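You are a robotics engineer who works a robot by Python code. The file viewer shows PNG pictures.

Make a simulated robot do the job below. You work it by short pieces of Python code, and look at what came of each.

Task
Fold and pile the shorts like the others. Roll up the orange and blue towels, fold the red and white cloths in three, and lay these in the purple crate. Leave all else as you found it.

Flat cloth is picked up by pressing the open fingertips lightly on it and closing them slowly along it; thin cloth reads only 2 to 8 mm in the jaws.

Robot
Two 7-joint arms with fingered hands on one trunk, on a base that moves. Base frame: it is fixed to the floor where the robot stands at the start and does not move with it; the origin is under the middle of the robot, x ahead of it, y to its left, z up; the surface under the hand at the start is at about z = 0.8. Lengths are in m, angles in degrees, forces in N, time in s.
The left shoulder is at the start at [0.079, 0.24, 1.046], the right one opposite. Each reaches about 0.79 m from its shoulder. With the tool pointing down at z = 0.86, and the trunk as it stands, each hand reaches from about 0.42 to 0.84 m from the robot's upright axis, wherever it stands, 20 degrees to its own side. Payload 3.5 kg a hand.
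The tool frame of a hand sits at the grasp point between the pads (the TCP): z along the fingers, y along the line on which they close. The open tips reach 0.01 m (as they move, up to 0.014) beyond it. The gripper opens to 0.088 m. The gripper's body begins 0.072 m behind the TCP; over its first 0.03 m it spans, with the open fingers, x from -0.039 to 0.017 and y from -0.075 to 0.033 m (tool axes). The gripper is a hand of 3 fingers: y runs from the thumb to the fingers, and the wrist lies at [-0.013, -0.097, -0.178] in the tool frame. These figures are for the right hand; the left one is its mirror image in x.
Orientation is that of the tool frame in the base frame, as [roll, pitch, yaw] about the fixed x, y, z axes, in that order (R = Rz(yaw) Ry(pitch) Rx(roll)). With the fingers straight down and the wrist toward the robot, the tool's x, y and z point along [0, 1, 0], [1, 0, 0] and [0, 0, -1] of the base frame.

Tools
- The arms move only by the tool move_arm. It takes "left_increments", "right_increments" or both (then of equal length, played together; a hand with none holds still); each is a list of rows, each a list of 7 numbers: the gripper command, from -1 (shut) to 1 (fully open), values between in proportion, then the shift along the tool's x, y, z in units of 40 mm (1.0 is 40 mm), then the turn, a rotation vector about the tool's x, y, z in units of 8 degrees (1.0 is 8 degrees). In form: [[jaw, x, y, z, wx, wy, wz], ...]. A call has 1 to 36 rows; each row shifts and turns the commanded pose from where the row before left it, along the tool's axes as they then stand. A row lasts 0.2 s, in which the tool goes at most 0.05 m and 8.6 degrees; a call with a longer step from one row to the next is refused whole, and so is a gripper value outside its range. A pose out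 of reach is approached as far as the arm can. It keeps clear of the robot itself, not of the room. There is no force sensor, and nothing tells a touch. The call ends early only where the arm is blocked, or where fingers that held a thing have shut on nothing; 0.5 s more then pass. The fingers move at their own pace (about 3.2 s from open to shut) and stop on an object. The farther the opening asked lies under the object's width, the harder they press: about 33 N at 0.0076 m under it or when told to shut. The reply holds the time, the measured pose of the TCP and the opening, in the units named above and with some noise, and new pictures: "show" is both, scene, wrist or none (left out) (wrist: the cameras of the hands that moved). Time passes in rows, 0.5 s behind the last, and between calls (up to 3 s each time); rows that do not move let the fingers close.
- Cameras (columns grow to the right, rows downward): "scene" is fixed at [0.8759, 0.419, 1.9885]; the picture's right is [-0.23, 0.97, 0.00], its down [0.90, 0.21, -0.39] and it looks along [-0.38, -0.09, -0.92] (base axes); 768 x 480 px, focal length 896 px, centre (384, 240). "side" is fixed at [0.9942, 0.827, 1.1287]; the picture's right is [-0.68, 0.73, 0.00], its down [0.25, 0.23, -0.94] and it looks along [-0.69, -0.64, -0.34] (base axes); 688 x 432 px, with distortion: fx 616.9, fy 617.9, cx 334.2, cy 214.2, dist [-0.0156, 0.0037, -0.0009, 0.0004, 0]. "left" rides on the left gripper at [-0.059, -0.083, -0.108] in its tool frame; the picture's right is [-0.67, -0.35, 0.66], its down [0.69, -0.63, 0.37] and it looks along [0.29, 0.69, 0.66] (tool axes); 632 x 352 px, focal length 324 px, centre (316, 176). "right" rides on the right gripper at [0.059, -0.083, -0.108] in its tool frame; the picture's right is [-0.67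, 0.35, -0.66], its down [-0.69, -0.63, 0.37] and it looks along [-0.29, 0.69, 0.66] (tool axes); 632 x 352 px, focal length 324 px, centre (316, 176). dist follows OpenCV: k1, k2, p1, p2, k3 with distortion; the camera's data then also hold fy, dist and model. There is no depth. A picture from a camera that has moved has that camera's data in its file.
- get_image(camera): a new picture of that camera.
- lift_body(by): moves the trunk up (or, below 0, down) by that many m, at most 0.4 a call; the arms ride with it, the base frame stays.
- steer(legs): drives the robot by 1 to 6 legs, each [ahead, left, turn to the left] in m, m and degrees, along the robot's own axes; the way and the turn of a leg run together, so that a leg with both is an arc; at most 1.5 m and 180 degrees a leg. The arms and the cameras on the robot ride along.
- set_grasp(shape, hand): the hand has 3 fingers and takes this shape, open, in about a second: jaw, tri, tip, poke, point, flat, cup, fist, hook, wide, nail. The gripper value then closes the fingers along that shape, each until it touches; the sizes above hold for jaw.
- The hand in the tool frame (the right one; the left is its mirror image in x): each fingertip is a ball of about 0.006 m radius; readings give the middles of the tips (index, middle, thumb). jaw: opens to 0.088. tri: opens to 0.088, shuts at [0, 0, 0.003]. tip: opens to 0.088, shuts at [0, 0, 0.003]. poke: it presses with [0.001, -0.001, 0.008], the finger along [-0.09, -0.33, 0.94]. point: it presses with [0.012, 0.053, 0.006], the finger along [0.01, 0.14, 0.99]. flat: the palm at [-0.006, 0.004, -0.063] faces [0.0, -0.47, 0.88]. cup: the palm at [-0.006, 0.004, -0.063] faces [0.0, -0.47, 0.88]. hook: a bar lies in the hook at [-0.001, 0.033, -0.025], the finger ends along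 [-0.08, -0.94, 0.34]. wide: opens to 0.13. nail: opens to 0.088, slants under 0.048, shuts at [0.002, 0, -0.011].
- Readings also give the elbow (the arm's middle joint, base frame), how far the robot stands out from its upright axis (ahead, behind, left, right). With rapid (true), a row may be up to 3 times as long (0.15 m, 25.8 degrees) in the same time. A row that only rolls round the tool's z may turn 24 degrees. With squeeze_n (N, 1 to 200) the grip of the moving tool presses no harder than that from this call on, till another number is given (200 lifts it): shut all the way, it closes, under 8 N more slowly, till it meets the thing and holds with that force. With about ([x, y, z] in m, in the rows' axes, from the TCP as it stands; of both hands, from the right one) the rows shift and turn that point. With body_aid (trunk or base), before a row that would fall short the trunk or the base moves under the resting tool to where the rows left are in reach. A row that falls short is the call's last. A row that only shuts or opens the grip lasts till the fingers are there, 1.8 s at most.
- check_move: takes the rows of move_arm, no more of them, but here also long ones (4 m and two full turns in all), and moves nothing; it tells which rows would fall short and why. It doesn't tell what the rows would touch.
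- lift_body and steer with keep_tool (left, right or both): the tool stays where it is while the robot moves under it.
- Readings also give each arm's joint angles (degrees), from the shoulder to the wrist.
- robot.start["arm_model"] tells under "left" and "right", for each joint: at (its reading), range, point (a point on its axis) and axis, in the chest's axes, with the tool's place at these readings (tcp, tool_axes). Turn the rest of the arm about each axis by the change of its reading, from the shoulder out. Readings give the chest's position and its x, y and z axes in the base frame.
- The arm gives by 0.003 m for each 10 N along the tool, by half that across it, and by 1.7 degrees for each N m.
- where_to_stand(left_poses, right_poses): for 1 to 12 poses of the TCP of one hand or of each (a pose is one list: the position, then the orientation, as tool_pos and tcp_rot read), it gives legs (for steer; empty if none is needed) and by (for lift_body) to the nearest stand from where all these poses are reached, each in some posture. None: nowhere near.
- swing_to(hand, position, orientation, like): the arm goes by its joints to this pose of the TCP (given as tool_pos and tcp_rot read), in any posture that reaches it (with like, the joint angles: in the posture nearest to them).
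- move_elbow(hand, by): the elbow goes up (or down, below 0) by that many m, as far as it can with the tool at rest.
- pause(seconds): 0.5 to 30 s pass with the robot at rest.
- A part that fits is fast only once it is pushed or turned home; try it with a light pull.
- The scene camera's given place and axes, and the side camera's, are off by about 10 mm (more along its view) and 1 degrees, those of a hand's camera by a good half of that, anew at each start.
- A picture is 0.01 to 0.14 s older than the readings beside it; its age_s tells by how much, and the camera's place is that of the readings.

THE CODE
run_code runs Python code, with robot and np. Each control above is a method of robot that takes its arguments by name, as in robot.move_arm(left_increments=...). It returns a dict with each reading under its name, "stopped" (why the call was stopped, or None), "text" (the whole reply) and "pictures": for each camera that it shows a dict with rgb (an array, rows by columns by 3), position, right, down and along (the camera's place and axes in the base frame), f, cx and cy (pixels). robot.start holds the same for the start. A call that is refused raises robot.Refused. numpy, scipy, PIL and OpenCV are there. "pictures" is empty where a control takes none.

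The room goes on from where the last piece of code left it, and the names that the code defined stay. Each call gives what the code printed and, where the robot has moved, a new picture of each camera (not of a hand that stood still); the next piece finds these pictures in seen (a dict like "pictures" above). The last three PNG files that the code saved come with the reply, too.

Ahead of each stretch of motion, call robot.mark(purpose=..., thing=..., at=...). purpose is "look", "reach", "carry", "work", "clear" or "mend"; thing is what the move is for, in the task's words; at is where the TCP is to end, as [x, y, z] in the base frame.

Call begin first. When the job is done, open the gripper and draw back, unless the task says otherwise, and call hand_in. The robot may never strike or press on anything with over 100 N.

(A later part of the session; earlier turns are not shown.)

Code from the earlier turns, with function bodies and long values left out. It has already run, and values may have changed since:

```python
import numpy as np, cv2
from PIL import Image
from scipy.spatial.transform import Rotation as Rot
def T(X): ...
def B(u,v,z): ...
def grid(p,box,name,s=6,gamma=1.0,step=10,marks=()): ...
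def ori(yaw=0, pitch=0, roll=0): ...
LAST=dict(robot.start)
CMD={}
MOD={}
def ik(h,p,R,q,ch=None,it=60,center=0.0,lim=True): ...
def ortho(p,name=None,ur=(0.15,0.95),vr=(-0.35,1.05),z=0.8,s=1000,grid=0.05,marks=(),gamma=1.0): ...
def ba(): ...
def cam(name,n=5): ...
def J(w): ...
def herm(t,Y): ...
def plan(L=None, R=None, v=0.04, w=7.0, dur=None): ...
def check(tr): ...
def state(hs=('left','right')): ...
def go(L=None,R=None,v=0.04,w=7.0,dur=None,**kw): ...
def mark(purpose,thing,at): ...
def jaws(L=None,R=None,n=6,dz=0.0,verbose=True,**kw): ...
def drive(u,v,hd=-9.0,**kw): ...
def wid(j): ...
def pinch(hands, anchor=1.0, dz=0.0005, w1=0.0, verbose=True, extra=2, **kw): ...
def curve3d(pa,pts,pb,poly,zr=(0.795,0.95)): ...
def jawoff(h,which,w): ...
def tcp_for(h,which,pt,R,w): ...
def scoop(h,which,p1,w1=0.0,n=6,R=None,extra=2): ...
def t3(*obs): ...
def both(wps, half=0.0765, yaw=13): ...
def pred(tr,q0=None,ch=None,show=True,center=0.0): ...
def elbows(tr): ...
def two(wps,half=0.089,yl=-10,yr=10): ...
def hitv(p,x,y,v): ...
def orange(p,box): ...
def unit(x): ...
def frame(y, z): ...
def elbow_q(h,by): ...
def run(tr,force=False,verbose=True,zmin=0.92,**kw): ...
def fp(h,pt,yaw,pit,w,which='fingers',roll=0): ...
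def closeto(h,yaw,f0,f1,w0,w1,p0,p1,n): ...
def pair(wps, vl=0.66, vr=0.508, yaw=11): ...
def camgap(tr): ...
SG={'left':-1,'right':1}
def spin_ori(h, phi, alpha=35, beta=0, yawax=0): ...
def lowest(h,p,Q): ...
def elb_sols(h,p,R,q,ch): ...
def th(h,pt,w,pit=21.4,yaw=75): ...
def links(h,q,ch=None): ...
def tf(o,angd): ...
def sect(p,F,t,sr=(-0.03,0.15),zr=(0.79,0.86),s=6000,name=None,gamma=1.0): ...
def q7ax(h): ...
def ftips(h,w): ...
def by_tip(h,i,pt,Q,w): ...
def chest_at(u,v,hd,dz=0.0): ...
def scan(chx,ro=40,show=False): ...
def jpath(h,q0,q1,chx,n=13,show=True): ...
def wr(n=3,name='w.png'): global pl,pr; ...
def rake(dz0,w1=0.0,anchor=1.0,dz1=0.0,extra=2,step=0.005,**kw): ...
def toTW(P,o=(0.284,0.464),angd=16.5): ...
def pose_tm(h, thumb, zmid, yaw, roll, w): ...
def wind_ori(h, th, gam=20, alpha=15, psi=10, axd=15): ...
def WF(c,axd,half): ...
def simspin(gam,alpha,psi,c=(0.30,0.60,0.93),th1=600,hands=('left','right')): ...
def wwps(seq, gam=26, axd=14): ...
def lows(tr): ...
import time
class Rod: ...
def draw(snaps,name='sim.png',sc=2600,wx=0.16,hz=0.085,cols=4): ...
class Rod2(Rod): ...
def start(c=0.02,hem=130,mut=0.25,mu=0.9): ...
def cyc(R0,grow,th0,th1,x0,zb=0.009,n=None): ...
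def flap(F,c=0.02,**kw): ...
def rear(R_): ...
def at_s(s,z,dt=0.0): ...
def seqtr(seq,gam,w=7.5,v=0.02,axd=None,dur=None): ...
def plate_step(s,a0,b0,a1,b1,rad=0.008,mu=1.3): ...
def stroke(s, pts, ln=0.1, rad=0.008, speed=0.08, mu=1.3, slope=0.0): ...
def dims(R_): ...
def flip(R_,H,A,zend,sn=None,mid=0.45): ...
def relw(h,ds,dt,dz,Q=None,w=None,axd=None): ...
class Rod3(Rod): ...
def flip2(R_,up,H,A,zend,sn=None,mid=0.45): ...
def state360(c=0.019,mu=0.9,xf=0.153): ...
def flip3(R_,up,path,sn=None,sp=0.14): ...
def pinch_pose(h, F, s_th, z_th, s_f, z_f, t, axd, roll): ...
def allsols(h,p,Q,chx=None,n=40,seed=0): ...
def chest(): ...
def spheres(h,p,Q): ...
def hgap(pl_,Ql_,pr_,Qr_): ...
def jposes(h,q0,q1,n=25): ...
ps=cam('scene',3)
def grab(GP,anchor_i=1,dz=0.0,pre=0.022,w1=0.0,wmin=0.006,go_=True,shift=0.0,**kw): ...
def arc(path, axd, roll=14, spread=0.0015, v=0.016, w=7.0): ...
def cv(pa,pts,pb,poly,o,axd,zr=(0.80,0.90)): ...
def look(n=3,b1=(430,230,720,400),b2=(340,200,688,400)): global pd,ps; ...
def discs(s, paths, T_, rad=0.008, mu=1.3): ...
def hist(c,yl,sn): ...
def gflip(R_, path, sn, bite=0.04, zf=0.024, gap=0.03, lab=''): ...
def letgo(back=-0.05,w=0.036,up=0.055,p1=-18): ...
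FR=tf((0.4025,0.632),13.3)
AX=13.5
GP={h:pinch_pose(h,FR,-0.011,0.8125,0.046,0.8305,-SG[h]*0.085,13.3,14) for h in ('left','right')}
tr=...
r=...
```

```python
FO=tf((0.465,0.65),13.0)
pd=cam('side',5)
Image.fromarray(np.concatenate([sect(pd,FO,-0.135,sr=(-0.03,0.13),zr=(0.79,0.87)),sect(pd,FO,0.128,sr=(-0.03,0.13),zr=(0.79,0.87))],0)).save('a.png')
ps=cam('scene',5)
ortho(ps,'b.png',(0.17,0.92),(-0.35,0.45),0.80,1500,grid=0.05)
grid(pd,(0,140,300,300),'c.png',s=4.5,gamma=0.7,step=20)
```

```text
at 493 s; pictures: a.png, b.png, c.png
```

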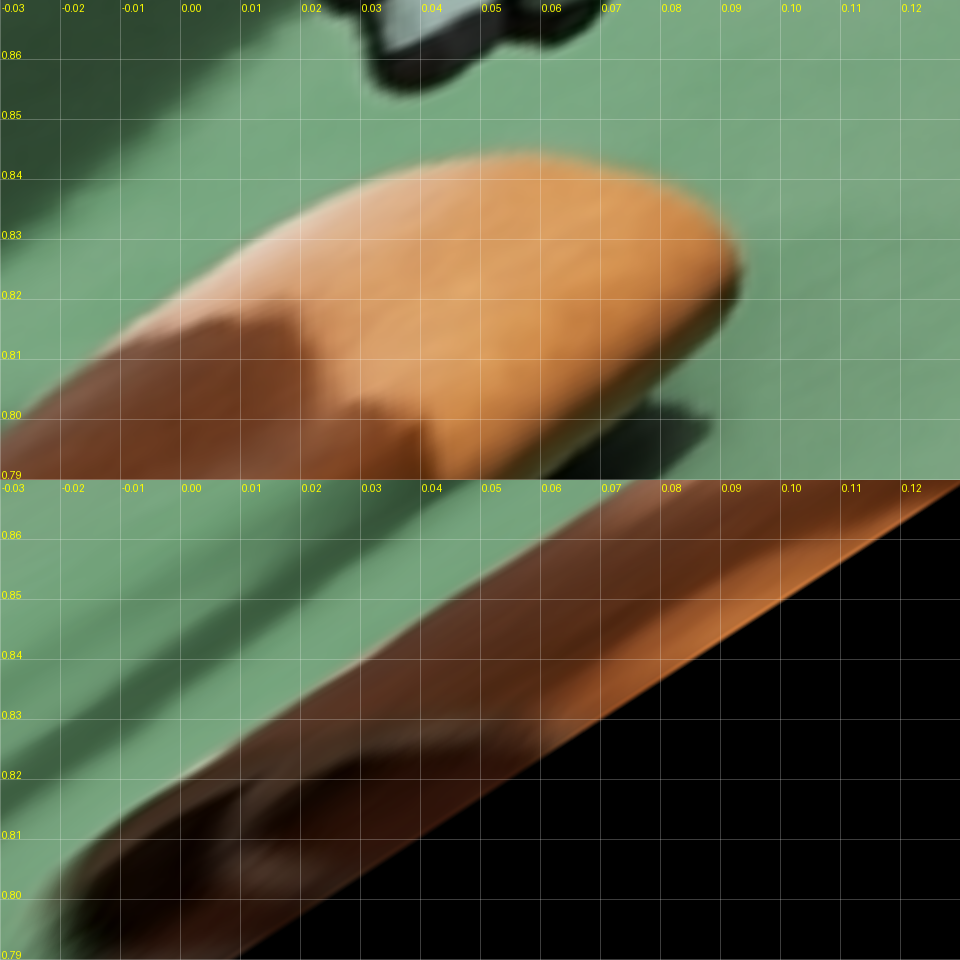

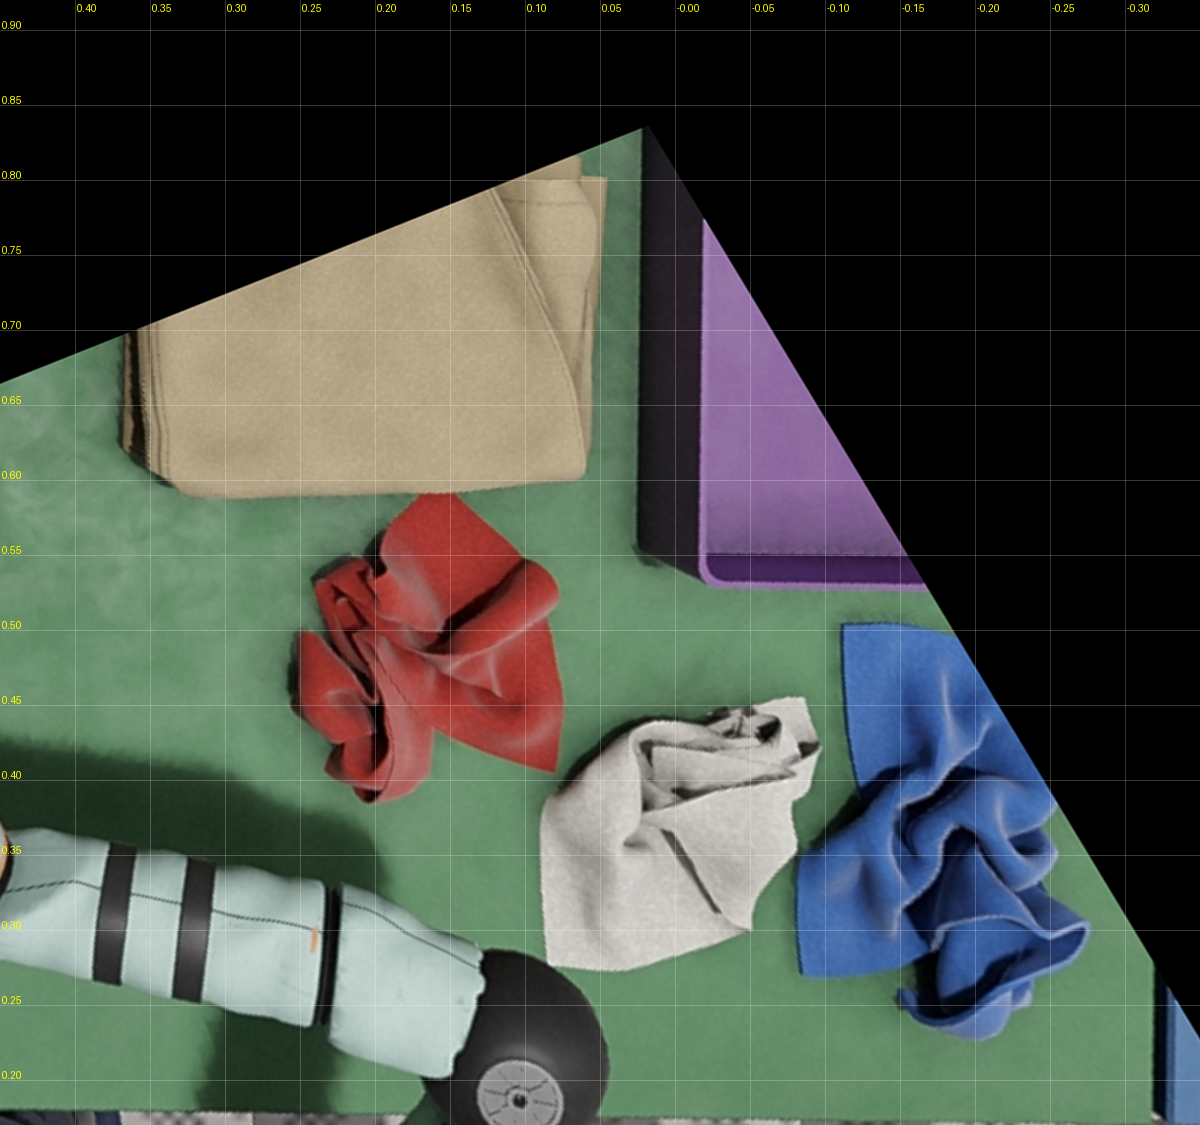

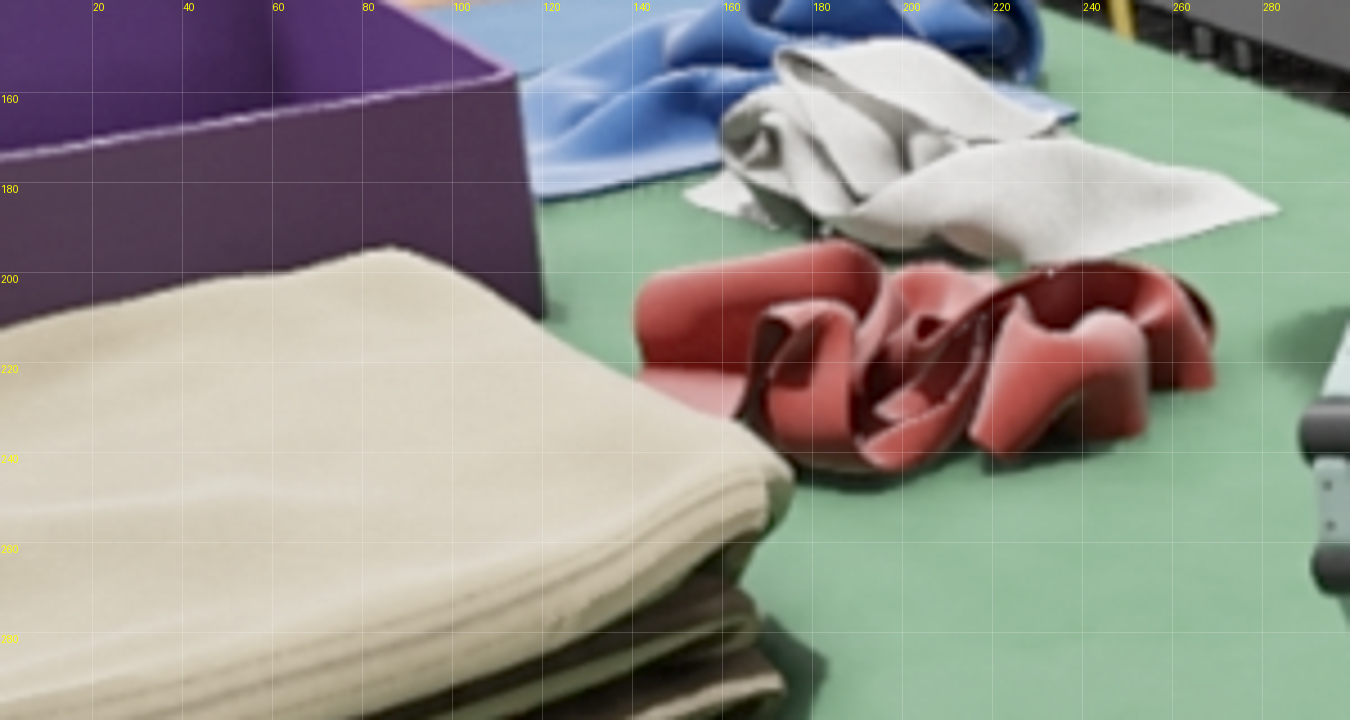

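```python
def thumbs(rows,half=0.075,roll=16,w=0.082):
    W={'L':[],'R':[]}
    for c,axd,z,pit in rows:
        F=tf(c,axd)
        for h,k in (('left','L'),('right','R')):
            Q=ori(axd,pit,SG[h]*roll);W[k].append((by_tip(h,2,F(0,-SG[h]*half,z),Q,w),Q,J(w)))
    return W
rows=[((0.446,0.643),12.5,0.850,24),((0.447,0.643),12.5,0.8175,28),((0.50,0.648),11,0.8175,28),((0.60,0.645),5,0.8175,29),((0.685,0.635),0,0.8175,30)]
tr=plan(**thumbs(rows),v=[0.025,0.014,0.016,0.024,0.022])
pred(tr);print(lows(tr),camgap(tr).min(),len(tr['left']));print(check(tr)[:300])
```

```text
pred left q [99, 12, -126, 11, 23, 13, 122] el end [0.27 0.76 1.  ] min z 1.00 v 0.76..0.99 err 0.0014
 pred right q [95, 38, -92, 62, 28, -45, 122] el end [0.38 0.29 1.03] min z 1.03 v 0.21..0.29 err 0.0003
{'left': np.float64(0.8295), 'right': np.float64(0.8295)} 0.0949560914118238 18
left hand would fall short: row 18 (row 18: the arm is stretched; short by 0.003 m and 0.0 degrees; the last pose is in reach with the trunk moved by -0.1 m; with body_aid the robot looks for a place from which the rows are in reach)
at 493 s; pictures: scene, side
```

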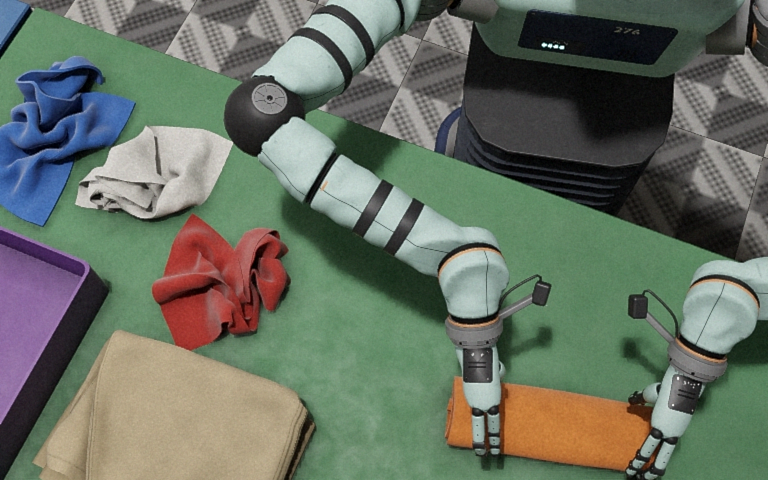

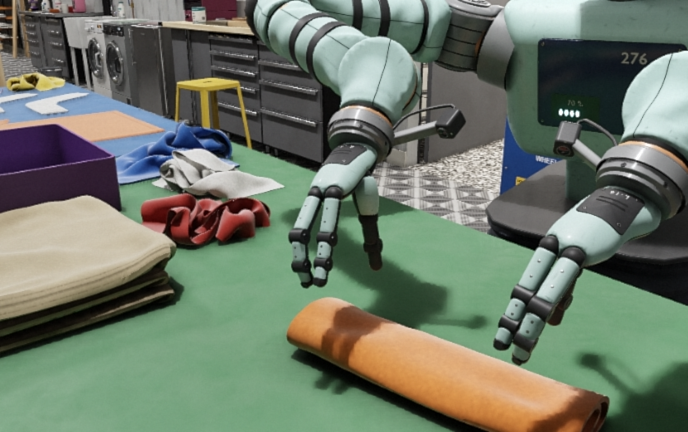

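```python
rows=[((0.446,0.643),12.5,0.850,24),((0.447,0.643),12.5,0.8175,28),((0.50,0.646),11,0.8175,28),((0.59,0.638),6,0.8175,29),((0.665,0.622),2,0.8175,30)]
tr=plan(**thumbs(rows),v=[0.025,0.014,0.016,0.024,0.022])
pred(tr)
mark('carry','orange towel',T(tr['right'][-1][0]))
r=run(tr)
ps=cam('scene',2);pd=cam('side',2);wr(2)
```

```text
pred left q [100, 27, -102, 43, 22, -11, 113] el end [0.27 0.83 1.04] min z 1.04 v 0.83..0.99 err 0.0001
 pred right q [94, 43, -91, 71, 26, -47, 124] el end [0.38 0.27 1.04] min z 1.04 v 0.21..0.27 err 0.0003
t 497.6 base [-0.0817  0.5043] 3.7 chest [-0.0293  0.5168  1.0572]
  left [0.7029 0.6983 0.843 ] err mm [ 0.8 -0.6  0.3] 0.2 deg w 0.0806 tipz [0.8591 0.855  0.8106] q [99, 28, -99, 45, 24, -13, 108] el [0.27 0.83 1.04]
  right [0.7088 0.5486 0.8431] err mm [1.4 0.7 0.4] 0.3 deg w 0.0813 tipz [0.8584 0.8552 0.8122] q [94, 44, -90, 72, 26, -47, 123] el [0.38 0.26 1.04]
at 498 s; pictures: scene, right, left, side, w.png
```

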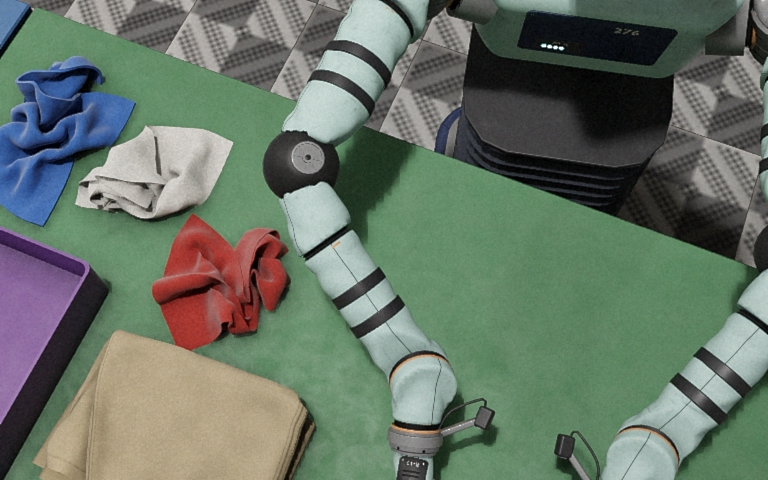

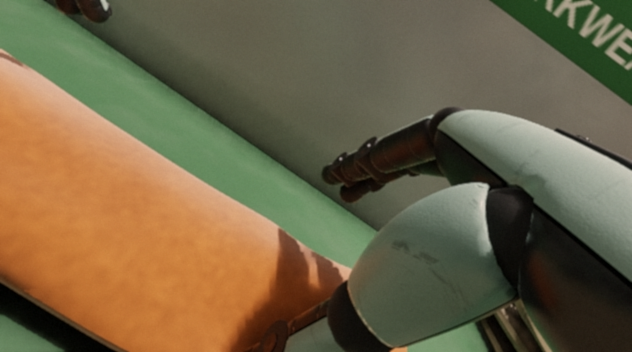

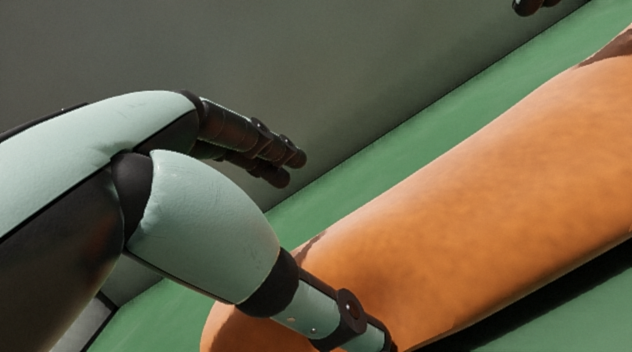

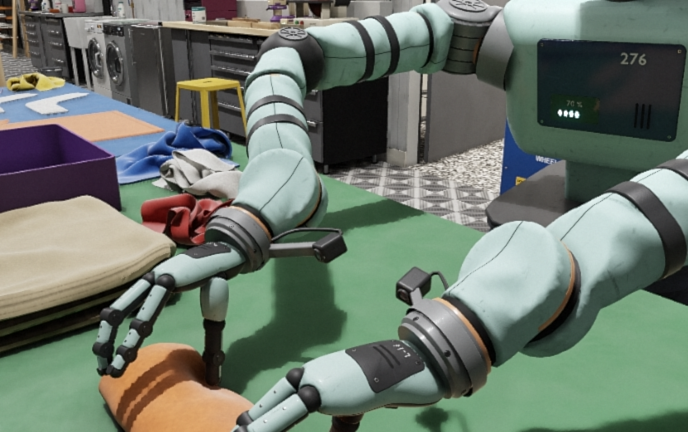

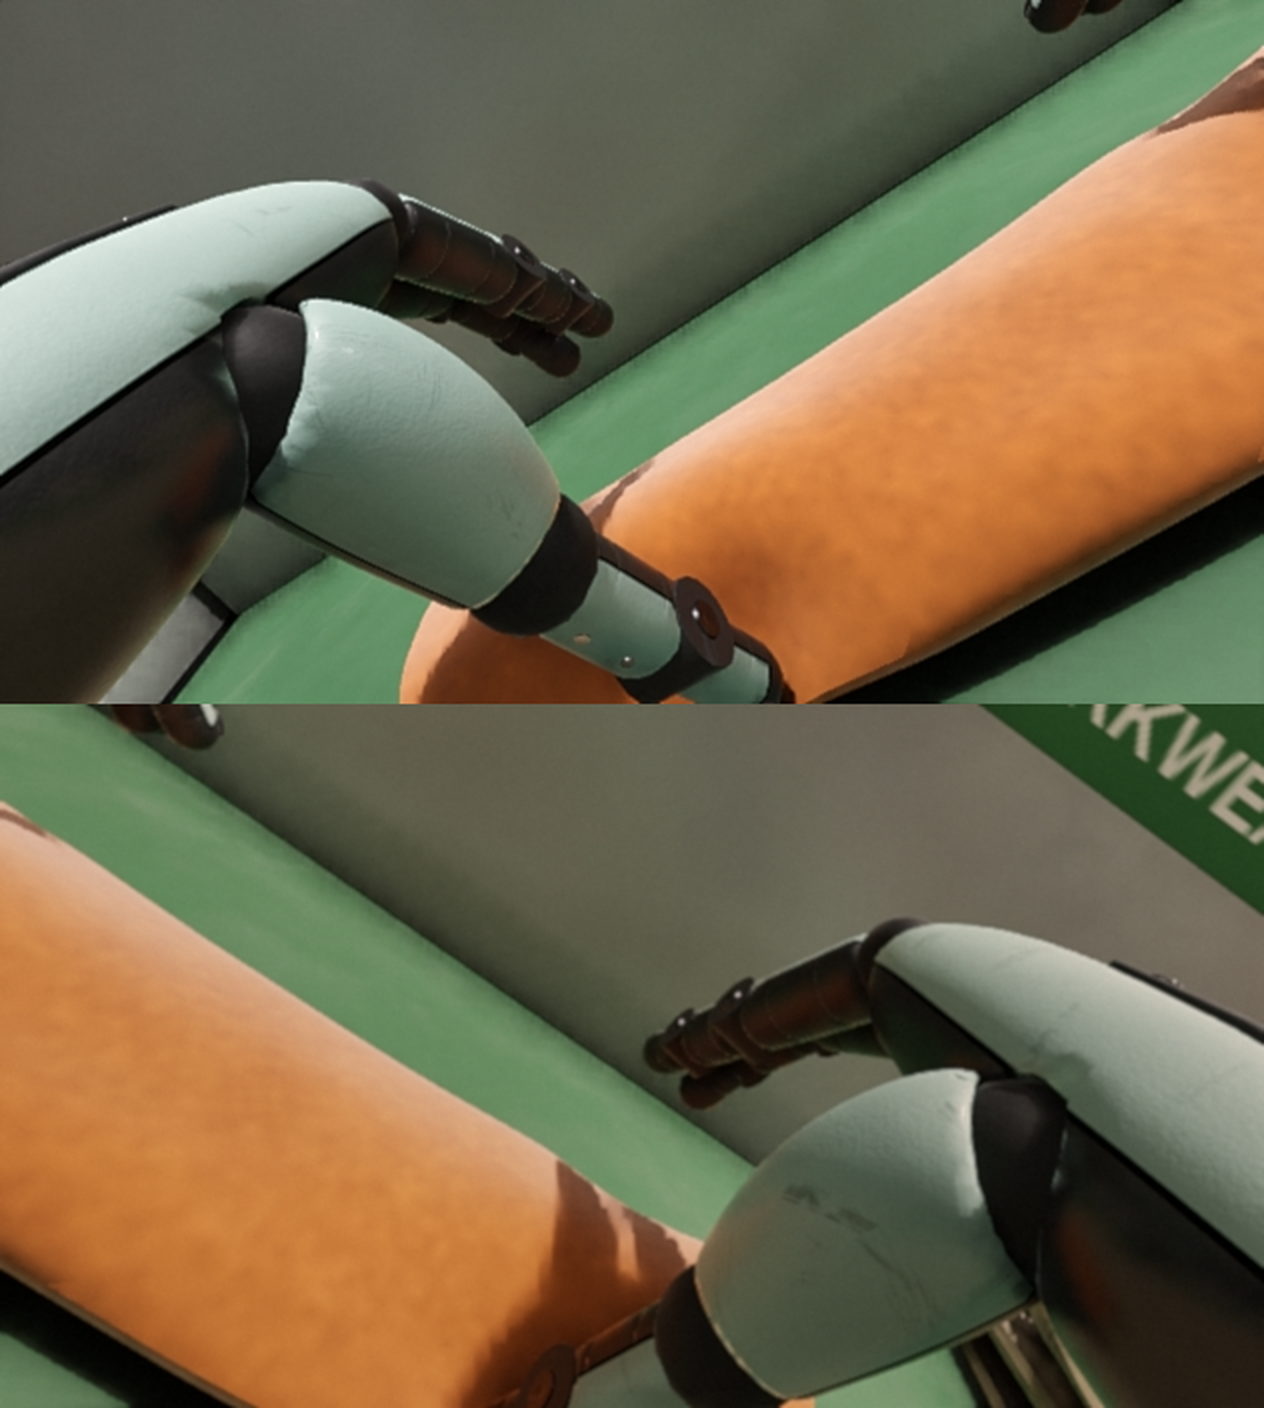

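```python
ps=cam('scene',8)
grid(ps,(0,45,150,235),'a.png',s=7,gamma=0.7,step=10)
ortho(ps,'b.png',(0.2,0.55),(-0.32,0.0),0.803,3000,grid=0.02,gamma=0.75)
print(LAST['text'][:1500])
```

```text
clock: 497.6
left_tool_pos: [0.7974, 0.5881, 0.843]
left_tcp_rot: [148.9, 13.9, 75.5]
left_width: 0.0806
left_shape: jaw
left_fingertips: [[-0.0051, 0.0469, 0.0032], [0.0088, 0.0469, 0.0041], [0.0, -0.0483, 0.0026]]
left_joint angles: [99.2, 27.7, -99.1, 45.3, 24.0, -12.6, 108.5]
left_elbow: [0.387, 0.786, 1.037]
right_tool_pos: [0.7813, 0.4392, 0.8431]
right_tcp_rot: [149.2, -13.8, 92.0]
right_width: 0.0813
right_shape: jaw
right_fingertips: [[0.0048, 0.0457, 0.0031], [-0.0088, 0.047, 0.0038], [0.0002, -0.0479, 0.0013]]
right_joint angles: [93.7, 44.0, -89.9, 71.5, 26.2, -47.1, 122.9]
right_elbow: [0.41, 0.206, 1.04]
left joints allow a turn about the tool's z of: [30.0, -60.0]
right joints allow a turn about the tool's z of: [80.0, -90.0]
trunk travel left (down, up): [-0.142, 0.313]
robot x, y, heading: [-0.0072, 0.5108, 3.7]
stands out: [0.86, 0.26, 0.32, 0.41]
chest position: [0.0465, 0.5155, 1.0572]
chest axes: [[0.9633, 0.0655, -0.2603], [-0.0677, 0.9977, 0.0003], [0.2597, 0.0174, 0.9655]]
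at 498 s; pictures: a.png, b.png
```

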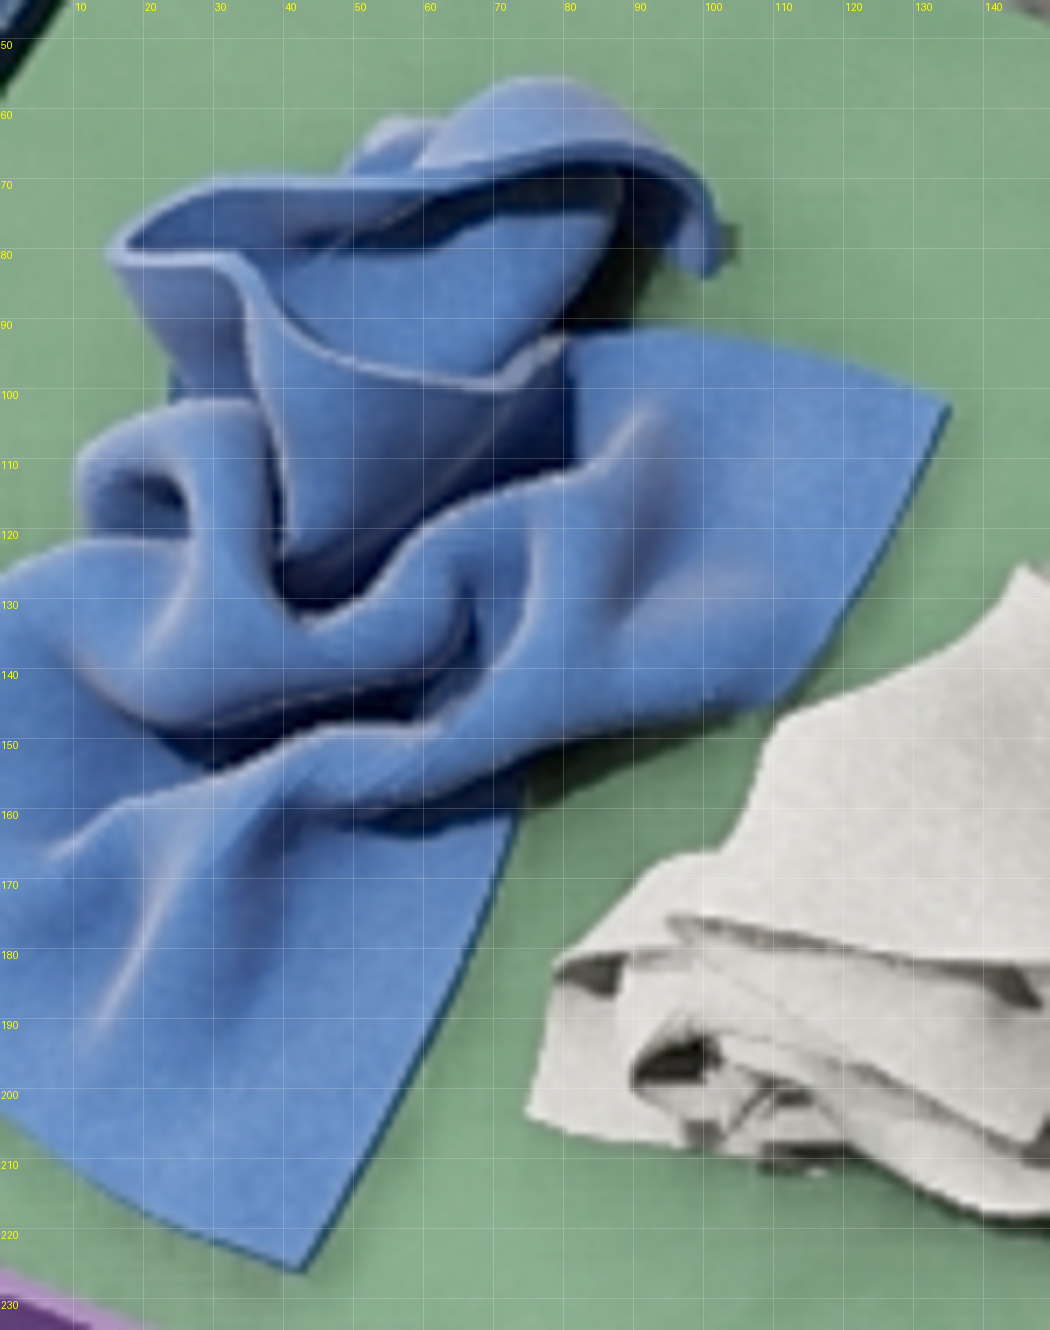

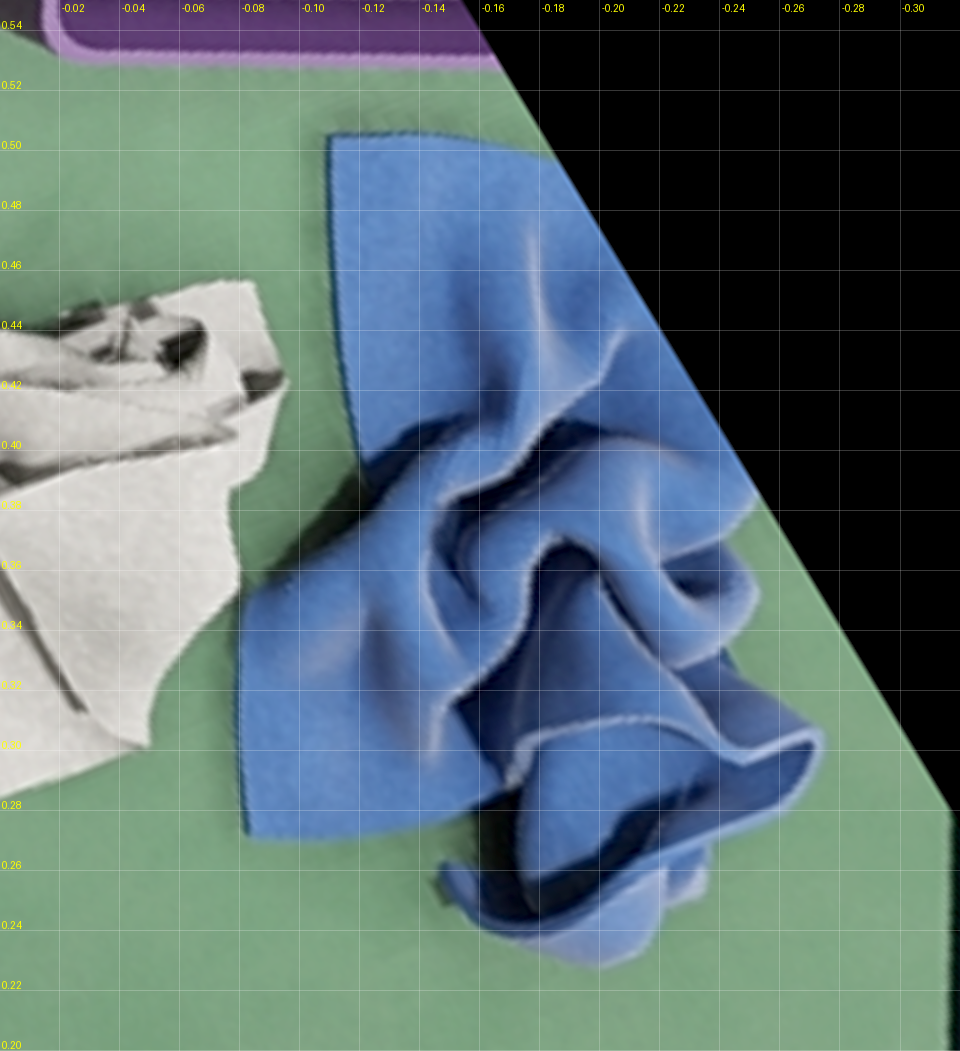

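```python
PA=np.array([0.490,-0.135,0.812]);PB=np.array([0.286,-0.108,0.812])
def best(h,P,Q,chx,seeds,ez=1.03):
    out=[]
    for q0 in seeds:
        q,e,el,m=ik(h,B(*P),Q,q0,chx,it=120)
        if e<1e-3:
            S=elb_sols(h,B(*P),Q,q,chx);rg=MOD[h][5]
            S=[(el,qq,np.min(np.minimum(qq-rg[:,0],rg[:,1]-qq))) for el,qq in S if el[2]>0.96 and qq[5]<0]
            out+=S
    return max(out,key=lambda s:s[2]) if out else None
seeds=[[90,60,-80,110,60,-70,120],[90,50,-80,80,10,-70,150],[80,60,-60,110,130,-60,20]]
for bs in ((-0.15,-0.45,35),(-0.15,-0.35,25),(-0.2,-0.45,25),(-0.15,-0.55,35),(-0.12,-0.3,10),(-0.2,-0.3,20),(-0.2,-0.55,30)):
    chx=chest_at(*bs);o=[]
    for h,P,yw,ro in (('left',PB,82,-12),('right',PA,88,8)):
        b=best(h,P,ori(yw,0,ro),chx,seeds);o.append(None if b is None else (b[0].round(2).tolist(),b[1].round().astype(int).tolist(),int(b[2])))
    print(bs,o)
```

```text
(-0.15, -0.45, 35) [([0.04, -0.16, 1.2], [143, 4, -136, 88, 112, -54, 163], 9), ([0.37, -0.48, 0.96], [71, 46, -37, 61, 108, -78, -3], 56)]
(-0.15, -0.35, 25) [([0.07, -0.17, 1.22], [156, -7, -142, 97, 128, -46, 168], 4), ([0.36, -0.47, 0.96], [71, 46, -40, 67, 112, -80, -5], 52)]
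(-0.2, -0.45, 25) [([0.04, -0.15, 1.2], [138, 12, -139, 87, 112, -58, 163], 8), None]
(-0.15, -0.55, 35) [([-0.04, -0.09, 0.96], [82, 25, -60, 85, 72, -121, 150], 21), None]
(-0.12, -0.3, 10) [None, ([0.35, -0.46, 0.96], [78, 31, -44, 62, 111, -83, -7], 53)]
(-0.2, -0.3, 20) [([0.05, -0.13, 1.2], [150, -7, -140, 85, 136, -57, 166], 6), ([0.3, -0.42, 0.98], [78, 40, -40, 47, 118, -86, -20], 44)]
(-0.2, -0.55, 30) [([-0.05, -0.1, 0.96], [83, 25, -58, 76, 69, -117, 146], 25), None]
at 498 s; pictures: none, as the robot has not moved
```

```python
t0=time.time()
for bs in ((-0.12,-0.45,25),(-0.12,-0.40,15),(-0.10,-0.35,10),(-0.10,-0.48,20),(-0.08,-0.42,10),(-0.12,-0.52,35)):
    chx=chest_at(*bs);b=best('right',PA,ori(85,0,8),chx,seeds[2:]);print(bs,'R',None if b is None else (b[0].round(2).tolist(),b[1].round().astype(int).tolist(),int(b[2])))
    for yw in (60,75):
        b=best('left',PB,ori(yw,0,-12),chx,[[82,25,-60,85,72,-121,150]]);print('    L',yw,None if b is None else (b[0].round(2).tolist(),b[1].round().astype(int).tolist(),int(b[2])))
print(time.time()-t0)
```

```text
(-0.12, -0.45, 25) R ([0.38, -0.49, 0.98], [83, 35, -52, 55, 108, -70, -1], 53)
    L 60 ([0.01, 0.05, 0.97], [78, 42, -66, 116, 77, -122, 156], 15)
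    L 75 None
(-0.12, -0.4, 15) R ([0.36, -0.47, 1.0], [89, 27, -59, 49, 115, -69, -9], 46)
    L 60 None
    L 75 None
(-0.1, -0.35, 10) R ([0.37, -0.48, 0.98], [85, 29, -57, 61, 112, -71, -4], 51)
    L 60 None
    L 75 None
(-0.1, -0.48, 20) R ([0.37, -0.48, 1.02], [96, 22, -73, 39, 126, -61, -11], 36)
    L 60 ([0.0, 0.04, 0.97], [69, 54, -59, 125, 77, -122, 155], 17)
    L 75 None
(-0.08, -0.42, 10) R ([0.37, -0.48, 1.02], [96, 18, -71, 46, 121, -62, -8], 41)
    L 60 None
    L 75 None
(-0.12, -0.52, 35) R ([0.4, -0.49, 1.0], [84, 42, -59, 53, 112, -64, -1], 51)
    L 60 ([-0.05, -0.02, 0.97], [80, 35, -63, 102, 69, -106, 132], 39)
    L 75 ([-0.03, -0.04, 0.96], [81, 31, -64, 98, 75, -122, 153], 19)
0.6049942970275879
at 498 s; pictures: none, as the robot has not moved
```

```python
PA=np.array([0.488,-0.138,0.8115]);PB=np.array([0.295,-0.101,0.8115])
for bs in ((-0.12,-0.10,-8.5),(-0.12,-0.2,-8.5),(-0.12,-0.2,0),(-0.15,-0.15,0),(-0.15,-0.05,-8.5)):
    chx=chest_at(*bs);b=best('right',PA,ori(88,0,4),chx,seeds[2:]);print(bs,'R',None if b is None else (b[0].round(2).tolist(),b[1].round().astype(int).tolist(),int(b[2])))
    for yw in (0,20):
        b=best('left',PB,ori(yw,0,-4),chx,[[82,45,-70,110,62,-90,130]]);print('    L',yw,None if b is None else (b[0].round(2).tolist(),b[1].round().astype(int).tolist(),int(b[2])))
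```

```text
(-0.12, -0.1, -8.5) R ([0.27, -0.4, 0.96], [79, 31, -45, 63, 119, -90, -22], 44)
    L 0 ([0.28, 0.2, 0.97], [83, 34, -74, 130, 83, -130, 153], 14)
    L 20 None
(-0.12, -0.2, -8.5) R ([0.29, -0.42, 0.99], [90, 19, -57, 49, 121, -80, -25], 42)
    L 0 ([0.25, 0.07, 1.23], [136, 41, -134, 141, 55, -69, 169], 2)
    L 20 None
(-0.12, -0.2, 0) R ([0.31, -0.44, 0.96], [78, 32, -47, 67, 113, -83, -14], 50)
    L 0 ([0.22, 0.08, 1.23], [137, 33, -129, 134, 57, -62, 161], 10)
    L 20 ([0.22, 0.18, 0.98], [83, 38, -75, 131, 90, -136, 167], 4)
(-0.15, -0.15, 0) R ([0.28, -0.41, 0.97], [78, 35, -44, 61, 118, -88, -21], 45)
    L 0 ([0.2, 0.12, 1.19], [130, 31, -118, 123, 68, -67, 150], 21)
    L 20 ([0.2, 0.18, 0.97], [83, 28, -71, 119, 90, -138, 163], 8)
(-0.15, -0.05, -8.5) R ([0.24, -0.34, 0.96], [79, 30, -36, 52, 119, -100, -29], 45)
    L 0 ([0.25, 0.21, 0.97], [85, 26, -73, 117, 81, -125, 146], 25)
    L 20 None
at 498 s; pictures: none, as the robot has not moved
```

```python
BS=(-0.13,-0.03,-8.5);chx=chest_at(*BS)
QA=ori(88,0,3);QB=ori(-25,0,-3)
for h,P,Q,sd in (('right',PA,QA,seeds[2:]),('left',PB,QB,[[82,45,-70,110,62,-90,130]])):
    q,e,el,m=ik(h,B(*P),Q,sd[0],chx,it=120);S=elb_sols(h,B(*P),Q,q,chx);S.sort(key=lambda s:s[0][2])
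    for el,qq in S[::4]:
        if el[2]>0.92:print(h,el.round(2),qq.round().astype(int).tolist())
def ride(P,Q,frm,to):
    # pose that, carried by the base from 'frm' to 'to', ends as (P,Q)
    a=np.radians(frm[2]-to[2]);Rz=Rot.from_rotvec([0,0,a]).as_matrix();d=B(*P)-B(to[0],to[1],0);return T(B(frm[0],frm[1],0)+Rz@d),Rz@Q
def base_now():
    x,y,hd=LAST['robot x, y, heading'];return (*T([x,y,0])[:2],hd)
now=base_now()
preR=ride(PA+[-0.03,-0.02,0.14],ori(70,8,3),now,BS);preL=ride(PB+[0.02,0.04,0.14],ori(-25,8,-3),now,BS);print(preR[0],preL[0])
pl_,pr_=T(CMD['left'][0]),T(CMD['right'][0])
tr=plan(L=[(pl_+[-0.035,0,0.025],None,J(0.06)),(preL[0]+[0.12,0.15,0.0],ori(-8,20,-8),J(0.035)),(preL[0],preL[1],J(0.03))],R=[(pr_+[-0.035,0,0.025],None,J(0.06)),(preR[0]+[0.04,0.06,0.0],ori(35,18,8),J(0.035)),(preR[0],preR[1],J(0.03))],v=0.04,w=8)
q=pred(tr);print(len(tr['left']),min(hgap(*a[:2],*b[:2]) for a,b in zip(tr['left'],tr['right'])))
```

```text
right [ 0.24 -0.33  0.92] [70, 27, -19, 63, 111, -112, -20]
right [ 0.24 -0.16  0.93] [81, -10, 56, 64, 60, -156, -25]
right [ 0.25 -0.35  0.94] [72, 32, -29, 63, 116, -104, -23]
right [ 0.25 -0.36  0.95] [74, 35, -36, 63, 120, -99, -25]
right [ 0.24 -0.14  0.96] [89, -14, 74, 64, 37, -149, -41]
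right [ 0.25 -0.37  0.97] [77, 39, -46, 64, 125, -92, -29]
right [ 0.24 -0.13  0.98] [96, -15, 87, 64, 21, -143, -51]
right [ 0.26 -0.38  0.99] [81, 43, -56, 64, 131, -85, -32]
right [ 0.26 -0.38  1.01] [84, 44, -63, 64, 135, -81, -35]
right [ 0.25 -0.12  1.02] [104, -14, 104, 64, -2, -132, -66]
right [ 0.25 -0.12  1.03] [107, -13, 110, 64, -8, -128, -70]
right [ 0.26 -0.38  1.04] [92, 47, -80, 64, 146, -72, -43]
right [ 0.27 -0.38  1.05] [95, 47, -86, 64, 151, -69, -46]
right [ 0.27 -0.37  1.07] [100, 47, -96, 64, 159, -65, -52]
left [0.26 0.24 0.94] [79, 26, -67, 119, 70, -110, 112]
left [0.28 0.24 1.  ] [90, 30, -78, 120, 70, -99, 117]
left [0.29 0.23 1.06] [102, 32, -89, 120, 70, -88, 122]
left [0.28 0.21 1.12] [113, 31, -99, 120, 68, -77, 127]
left [0.27 0.18 1.16] [124, 28, -109, 120, 66, -66, 133]
left [0.25 0.15 1.21] [134, 23, -119, 119, 62, -55, 141]
left [0.22 0.11 1.24] [143, 17, -126, 119, 56, -45, 150]
left [ 0.1  -0.02  1.25] [168, -11, -146, 118, 1, -25, 223]
left [ 0.11 -0.02  1.25] [167, -9, -145, 118, 6, -25, 215]
left [0.18 0.06 1.26] [154, 8, -135, 118, 43, -33, 168]
left [0.13 0.01 1.26] [162, -3, -142, 118, 21, -26, 196]
left [0.14 0.02 1.26] [161, -1, -141, 118, 26, -27, 189]
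[0.5201 0.5034 0.9515] [0.3598 0.568  0.9515]
 pred left q [139, 47, -104, 129, 76, -63, 122] el end [0.2  0.86 1.25] min z 1.05 v 0.86..0.97 err 0.0002
 pred right q [105, 69, -84, 90, 146, -56, -23] el end [0.34 0.16 1.13] min z 1.05 v 0.16..0.25 err 0.0002
14 0.039263038598585834
at 498 s; pictures: none, as the robot has not moved
```

```python
print([round(hgap(*a[:2],*b[:2]),3) for a,b in zip(tr['left'],tr['right'])]);print(hgap(B(*PB),QB,B(*PA),QA))
preR=ride(PA+[-0.02,-0.04,0.13],ori(65,8,8),now,BS);preL=ride(PB+[0.0,0.08,0.13],ori(-25,8,-8),now,BS);print(preR[0],preL[0])
tr=plan(L=[(pl_+[-0.035,0,0.025],None,J(0.06)),((0.50,0.69,0.925),ori(-8,20,-12),J(0.04)),(preL[0],preL[1],J(0.03))],R=[(pr_+[-0.035,0,0.025],None,J(0.06)),((0.59,0.50,0.925),ori(35,18,12),J(0.04)),(preR[0],preR[1],J(0.03))],v=0.04,w=8)
q=pred(tr);print([round(hgap(*a[:2],*b[:2]),3) for a,b in zip(tr['left'],tr['right'])],lows(tr))
```

```text
[np.float64(0.039), np.float64(0.042), np.float64(0.053), np.float64(0.071), np.float64(0.092), np.float64(0.113), np.float64(0.13), np.float64(0.129), np.float64(0.122), np.float64(0.116), np.float64(0.113), np.float64(0.112), np.float64(0.112), np.float64(0.113)]
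0.1235018100797535
[0.5341 0.486  0.9415] [0.3318 0.6029 0.9415]
 pred left q [134, 58, -105, 139, 69, -61, 124] el end [0.18 0.92 1.23] min z 1.05 v 0.86..0.96 err 0.0002
 pred right q [140, 55, -147, 85, 7, 49, 84] el end [0.32 0.24 1.24] min z 1.04 v 0.17..0.25 err 0.0074
[np.float64(0.039), np.float64(0.041), np.float64(0.057), np.float64(0.085), np.float64(0.119), np.float64(0.152), np.float64(0.168), np.float64(0.171), np.float64(0.171), np.float64(0.17), np.float64(0.169), np.float64(0.17), np.float64(0.172), np.float64(0.173), np.float64(0.174)] {'left': np.float64(0.8444), 'right': np.float64(0.8444)}
at 498 s; pictures: none, as the robot has not moved
```

```python
preR=ride(PA+[-0.03,-0.025,0.13],ori(70,4,3),now,BS);preL=ride(PB+[0.02,0.07,0.13],ori(-25,4,-6),now,BS)
tr=plan(L=[(pl_+[-0.04,0,0.025],ori(2,26,-14),J(0.06)),((0.52,0.68,0.92),ori(-8,12,-10),J(0.04)),(preL[0],preL[1],J(0.03))],R=[(pr_+[-0.04,0,0.025],ori(4,24,12),J(0.06)),((0.56,0.525,0.92),ori(25,6,5),J(0.04)),(preR[0],preR[1],J(0.03))],v=0.04,w=8)
q=pred(tr);print(min(hgap(*a[:2],*b[:2]) for a,b in zip(tr['left'],tr['right'])),lows(tr))
if q['right'][5]<0 and q['left'][5]<0:
    mark('reach','blue towel',PA)
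    r=run(tr)
    if r is not None: drive(*BS)
```

```text
pred left q [148, 50, -119, 131, 71, -45, 120] el end [0.17 0.86 1.28] min z 1.06 v 0.86..0.90 err 0.0003
 pred right q [102, 67, -79, 89, 141, -62, -17] el end [0.35 0.17 1.12] min z 1.06 v 0.16..0.25 err 0.0001
0.03472373358532463 {'left': np.float64(0.8452), 'right': np.float64(0.8453)}
t 501.8 base [-0.0817  0.5043] 3.7 chest [-0.0302  0.5161  1.057 ]
  left [0.3542 0.5971 0.9416] err mm [ 0.7 -0.3  0.1] 0.2 deg w 0.031 tipz [0.9341 0.9321 0.9322] q [149, 50, -119, 131, 72, -45, 119] el [0.16 0.86 1.29]
  right [0.5223 0.4988 0.9418] err mm [1.2 0.2 0.3] 0.3 deg w 0.0291 tipz [0.9345 0.9337 0.9314] q [102, 67, -78, 89, 141, -63, -16] el [0.34 0.17 1.12]
t 505.3 base [-0.1248 -0.0229] -8.0 chest [-0.074  -0.0217  1.0571]
  left [ 0.3188 -0.0214  0.9418] err mm [0. 0. 0.] 0.0 deg w 0.031 tipz [0.9343 0.9323 0.9324] q [149, 50, -119, 131, 72, -45, 119] el [0.19 0.28 1.29]
  right [ 0.4635 -0.1514  0.9415] err mm [0. 0. 0.] 0.0 deg w 0.0291 tipz [0.9342 0.9334 0.9311] q [102, 67, -78, 89, 141, -63, -16] el [ 0.22 -0.44  1.12]
at 505 s; pictures: scene, right, left, side
```

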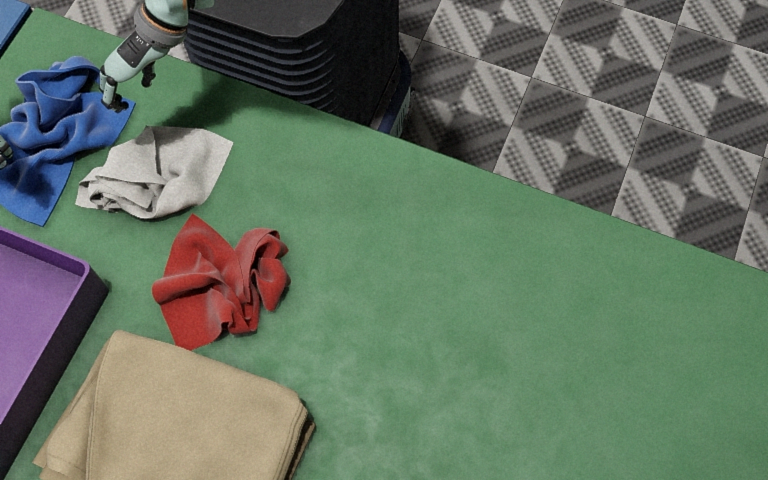

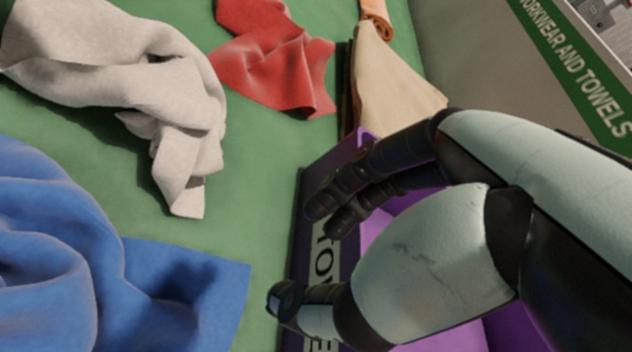

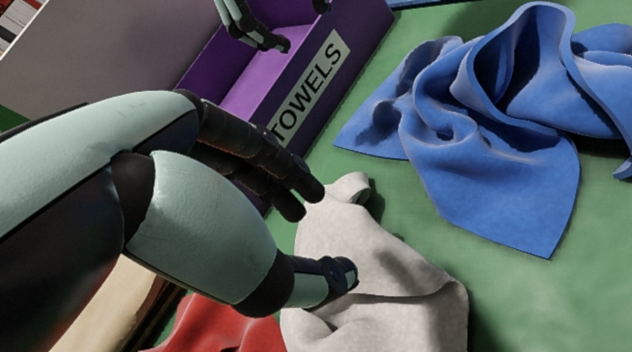

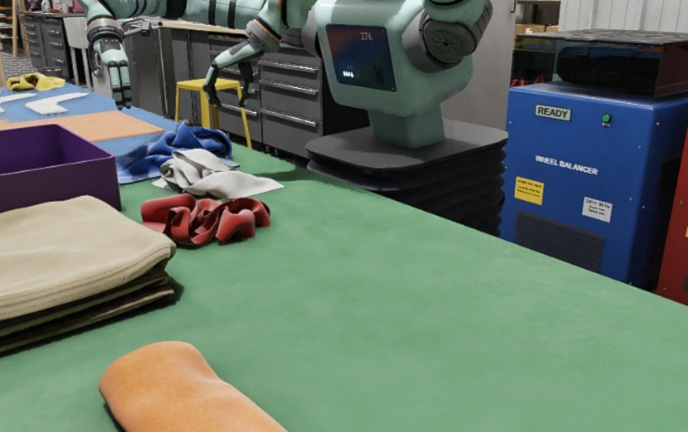

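```python
pl=cam('left',4);pr=cam('right',4)
a=ortho(pl,None,(0.22,0.54),(-0.26,-0.02),0.804,2200,grid=0.02,gamma=0.8);b=ortho(pr,None,(0.22,0.54),(-0.26,-0.02),0.804,2200,grid=0.02,gamma=0.8)
Image.fromarray(np.concatenate([np.array(a),np.array(b)],1)).save('a.png')
grid(pl,(320,0,632,280),'b.png',s=4,gamma=0.75,step=20)
grid(pr,(330,0,430,60),'c.png',s=9,gamma=0.8,step=10)
```

```text
at 505 s; pictures: a.png, b.png, c.png
```

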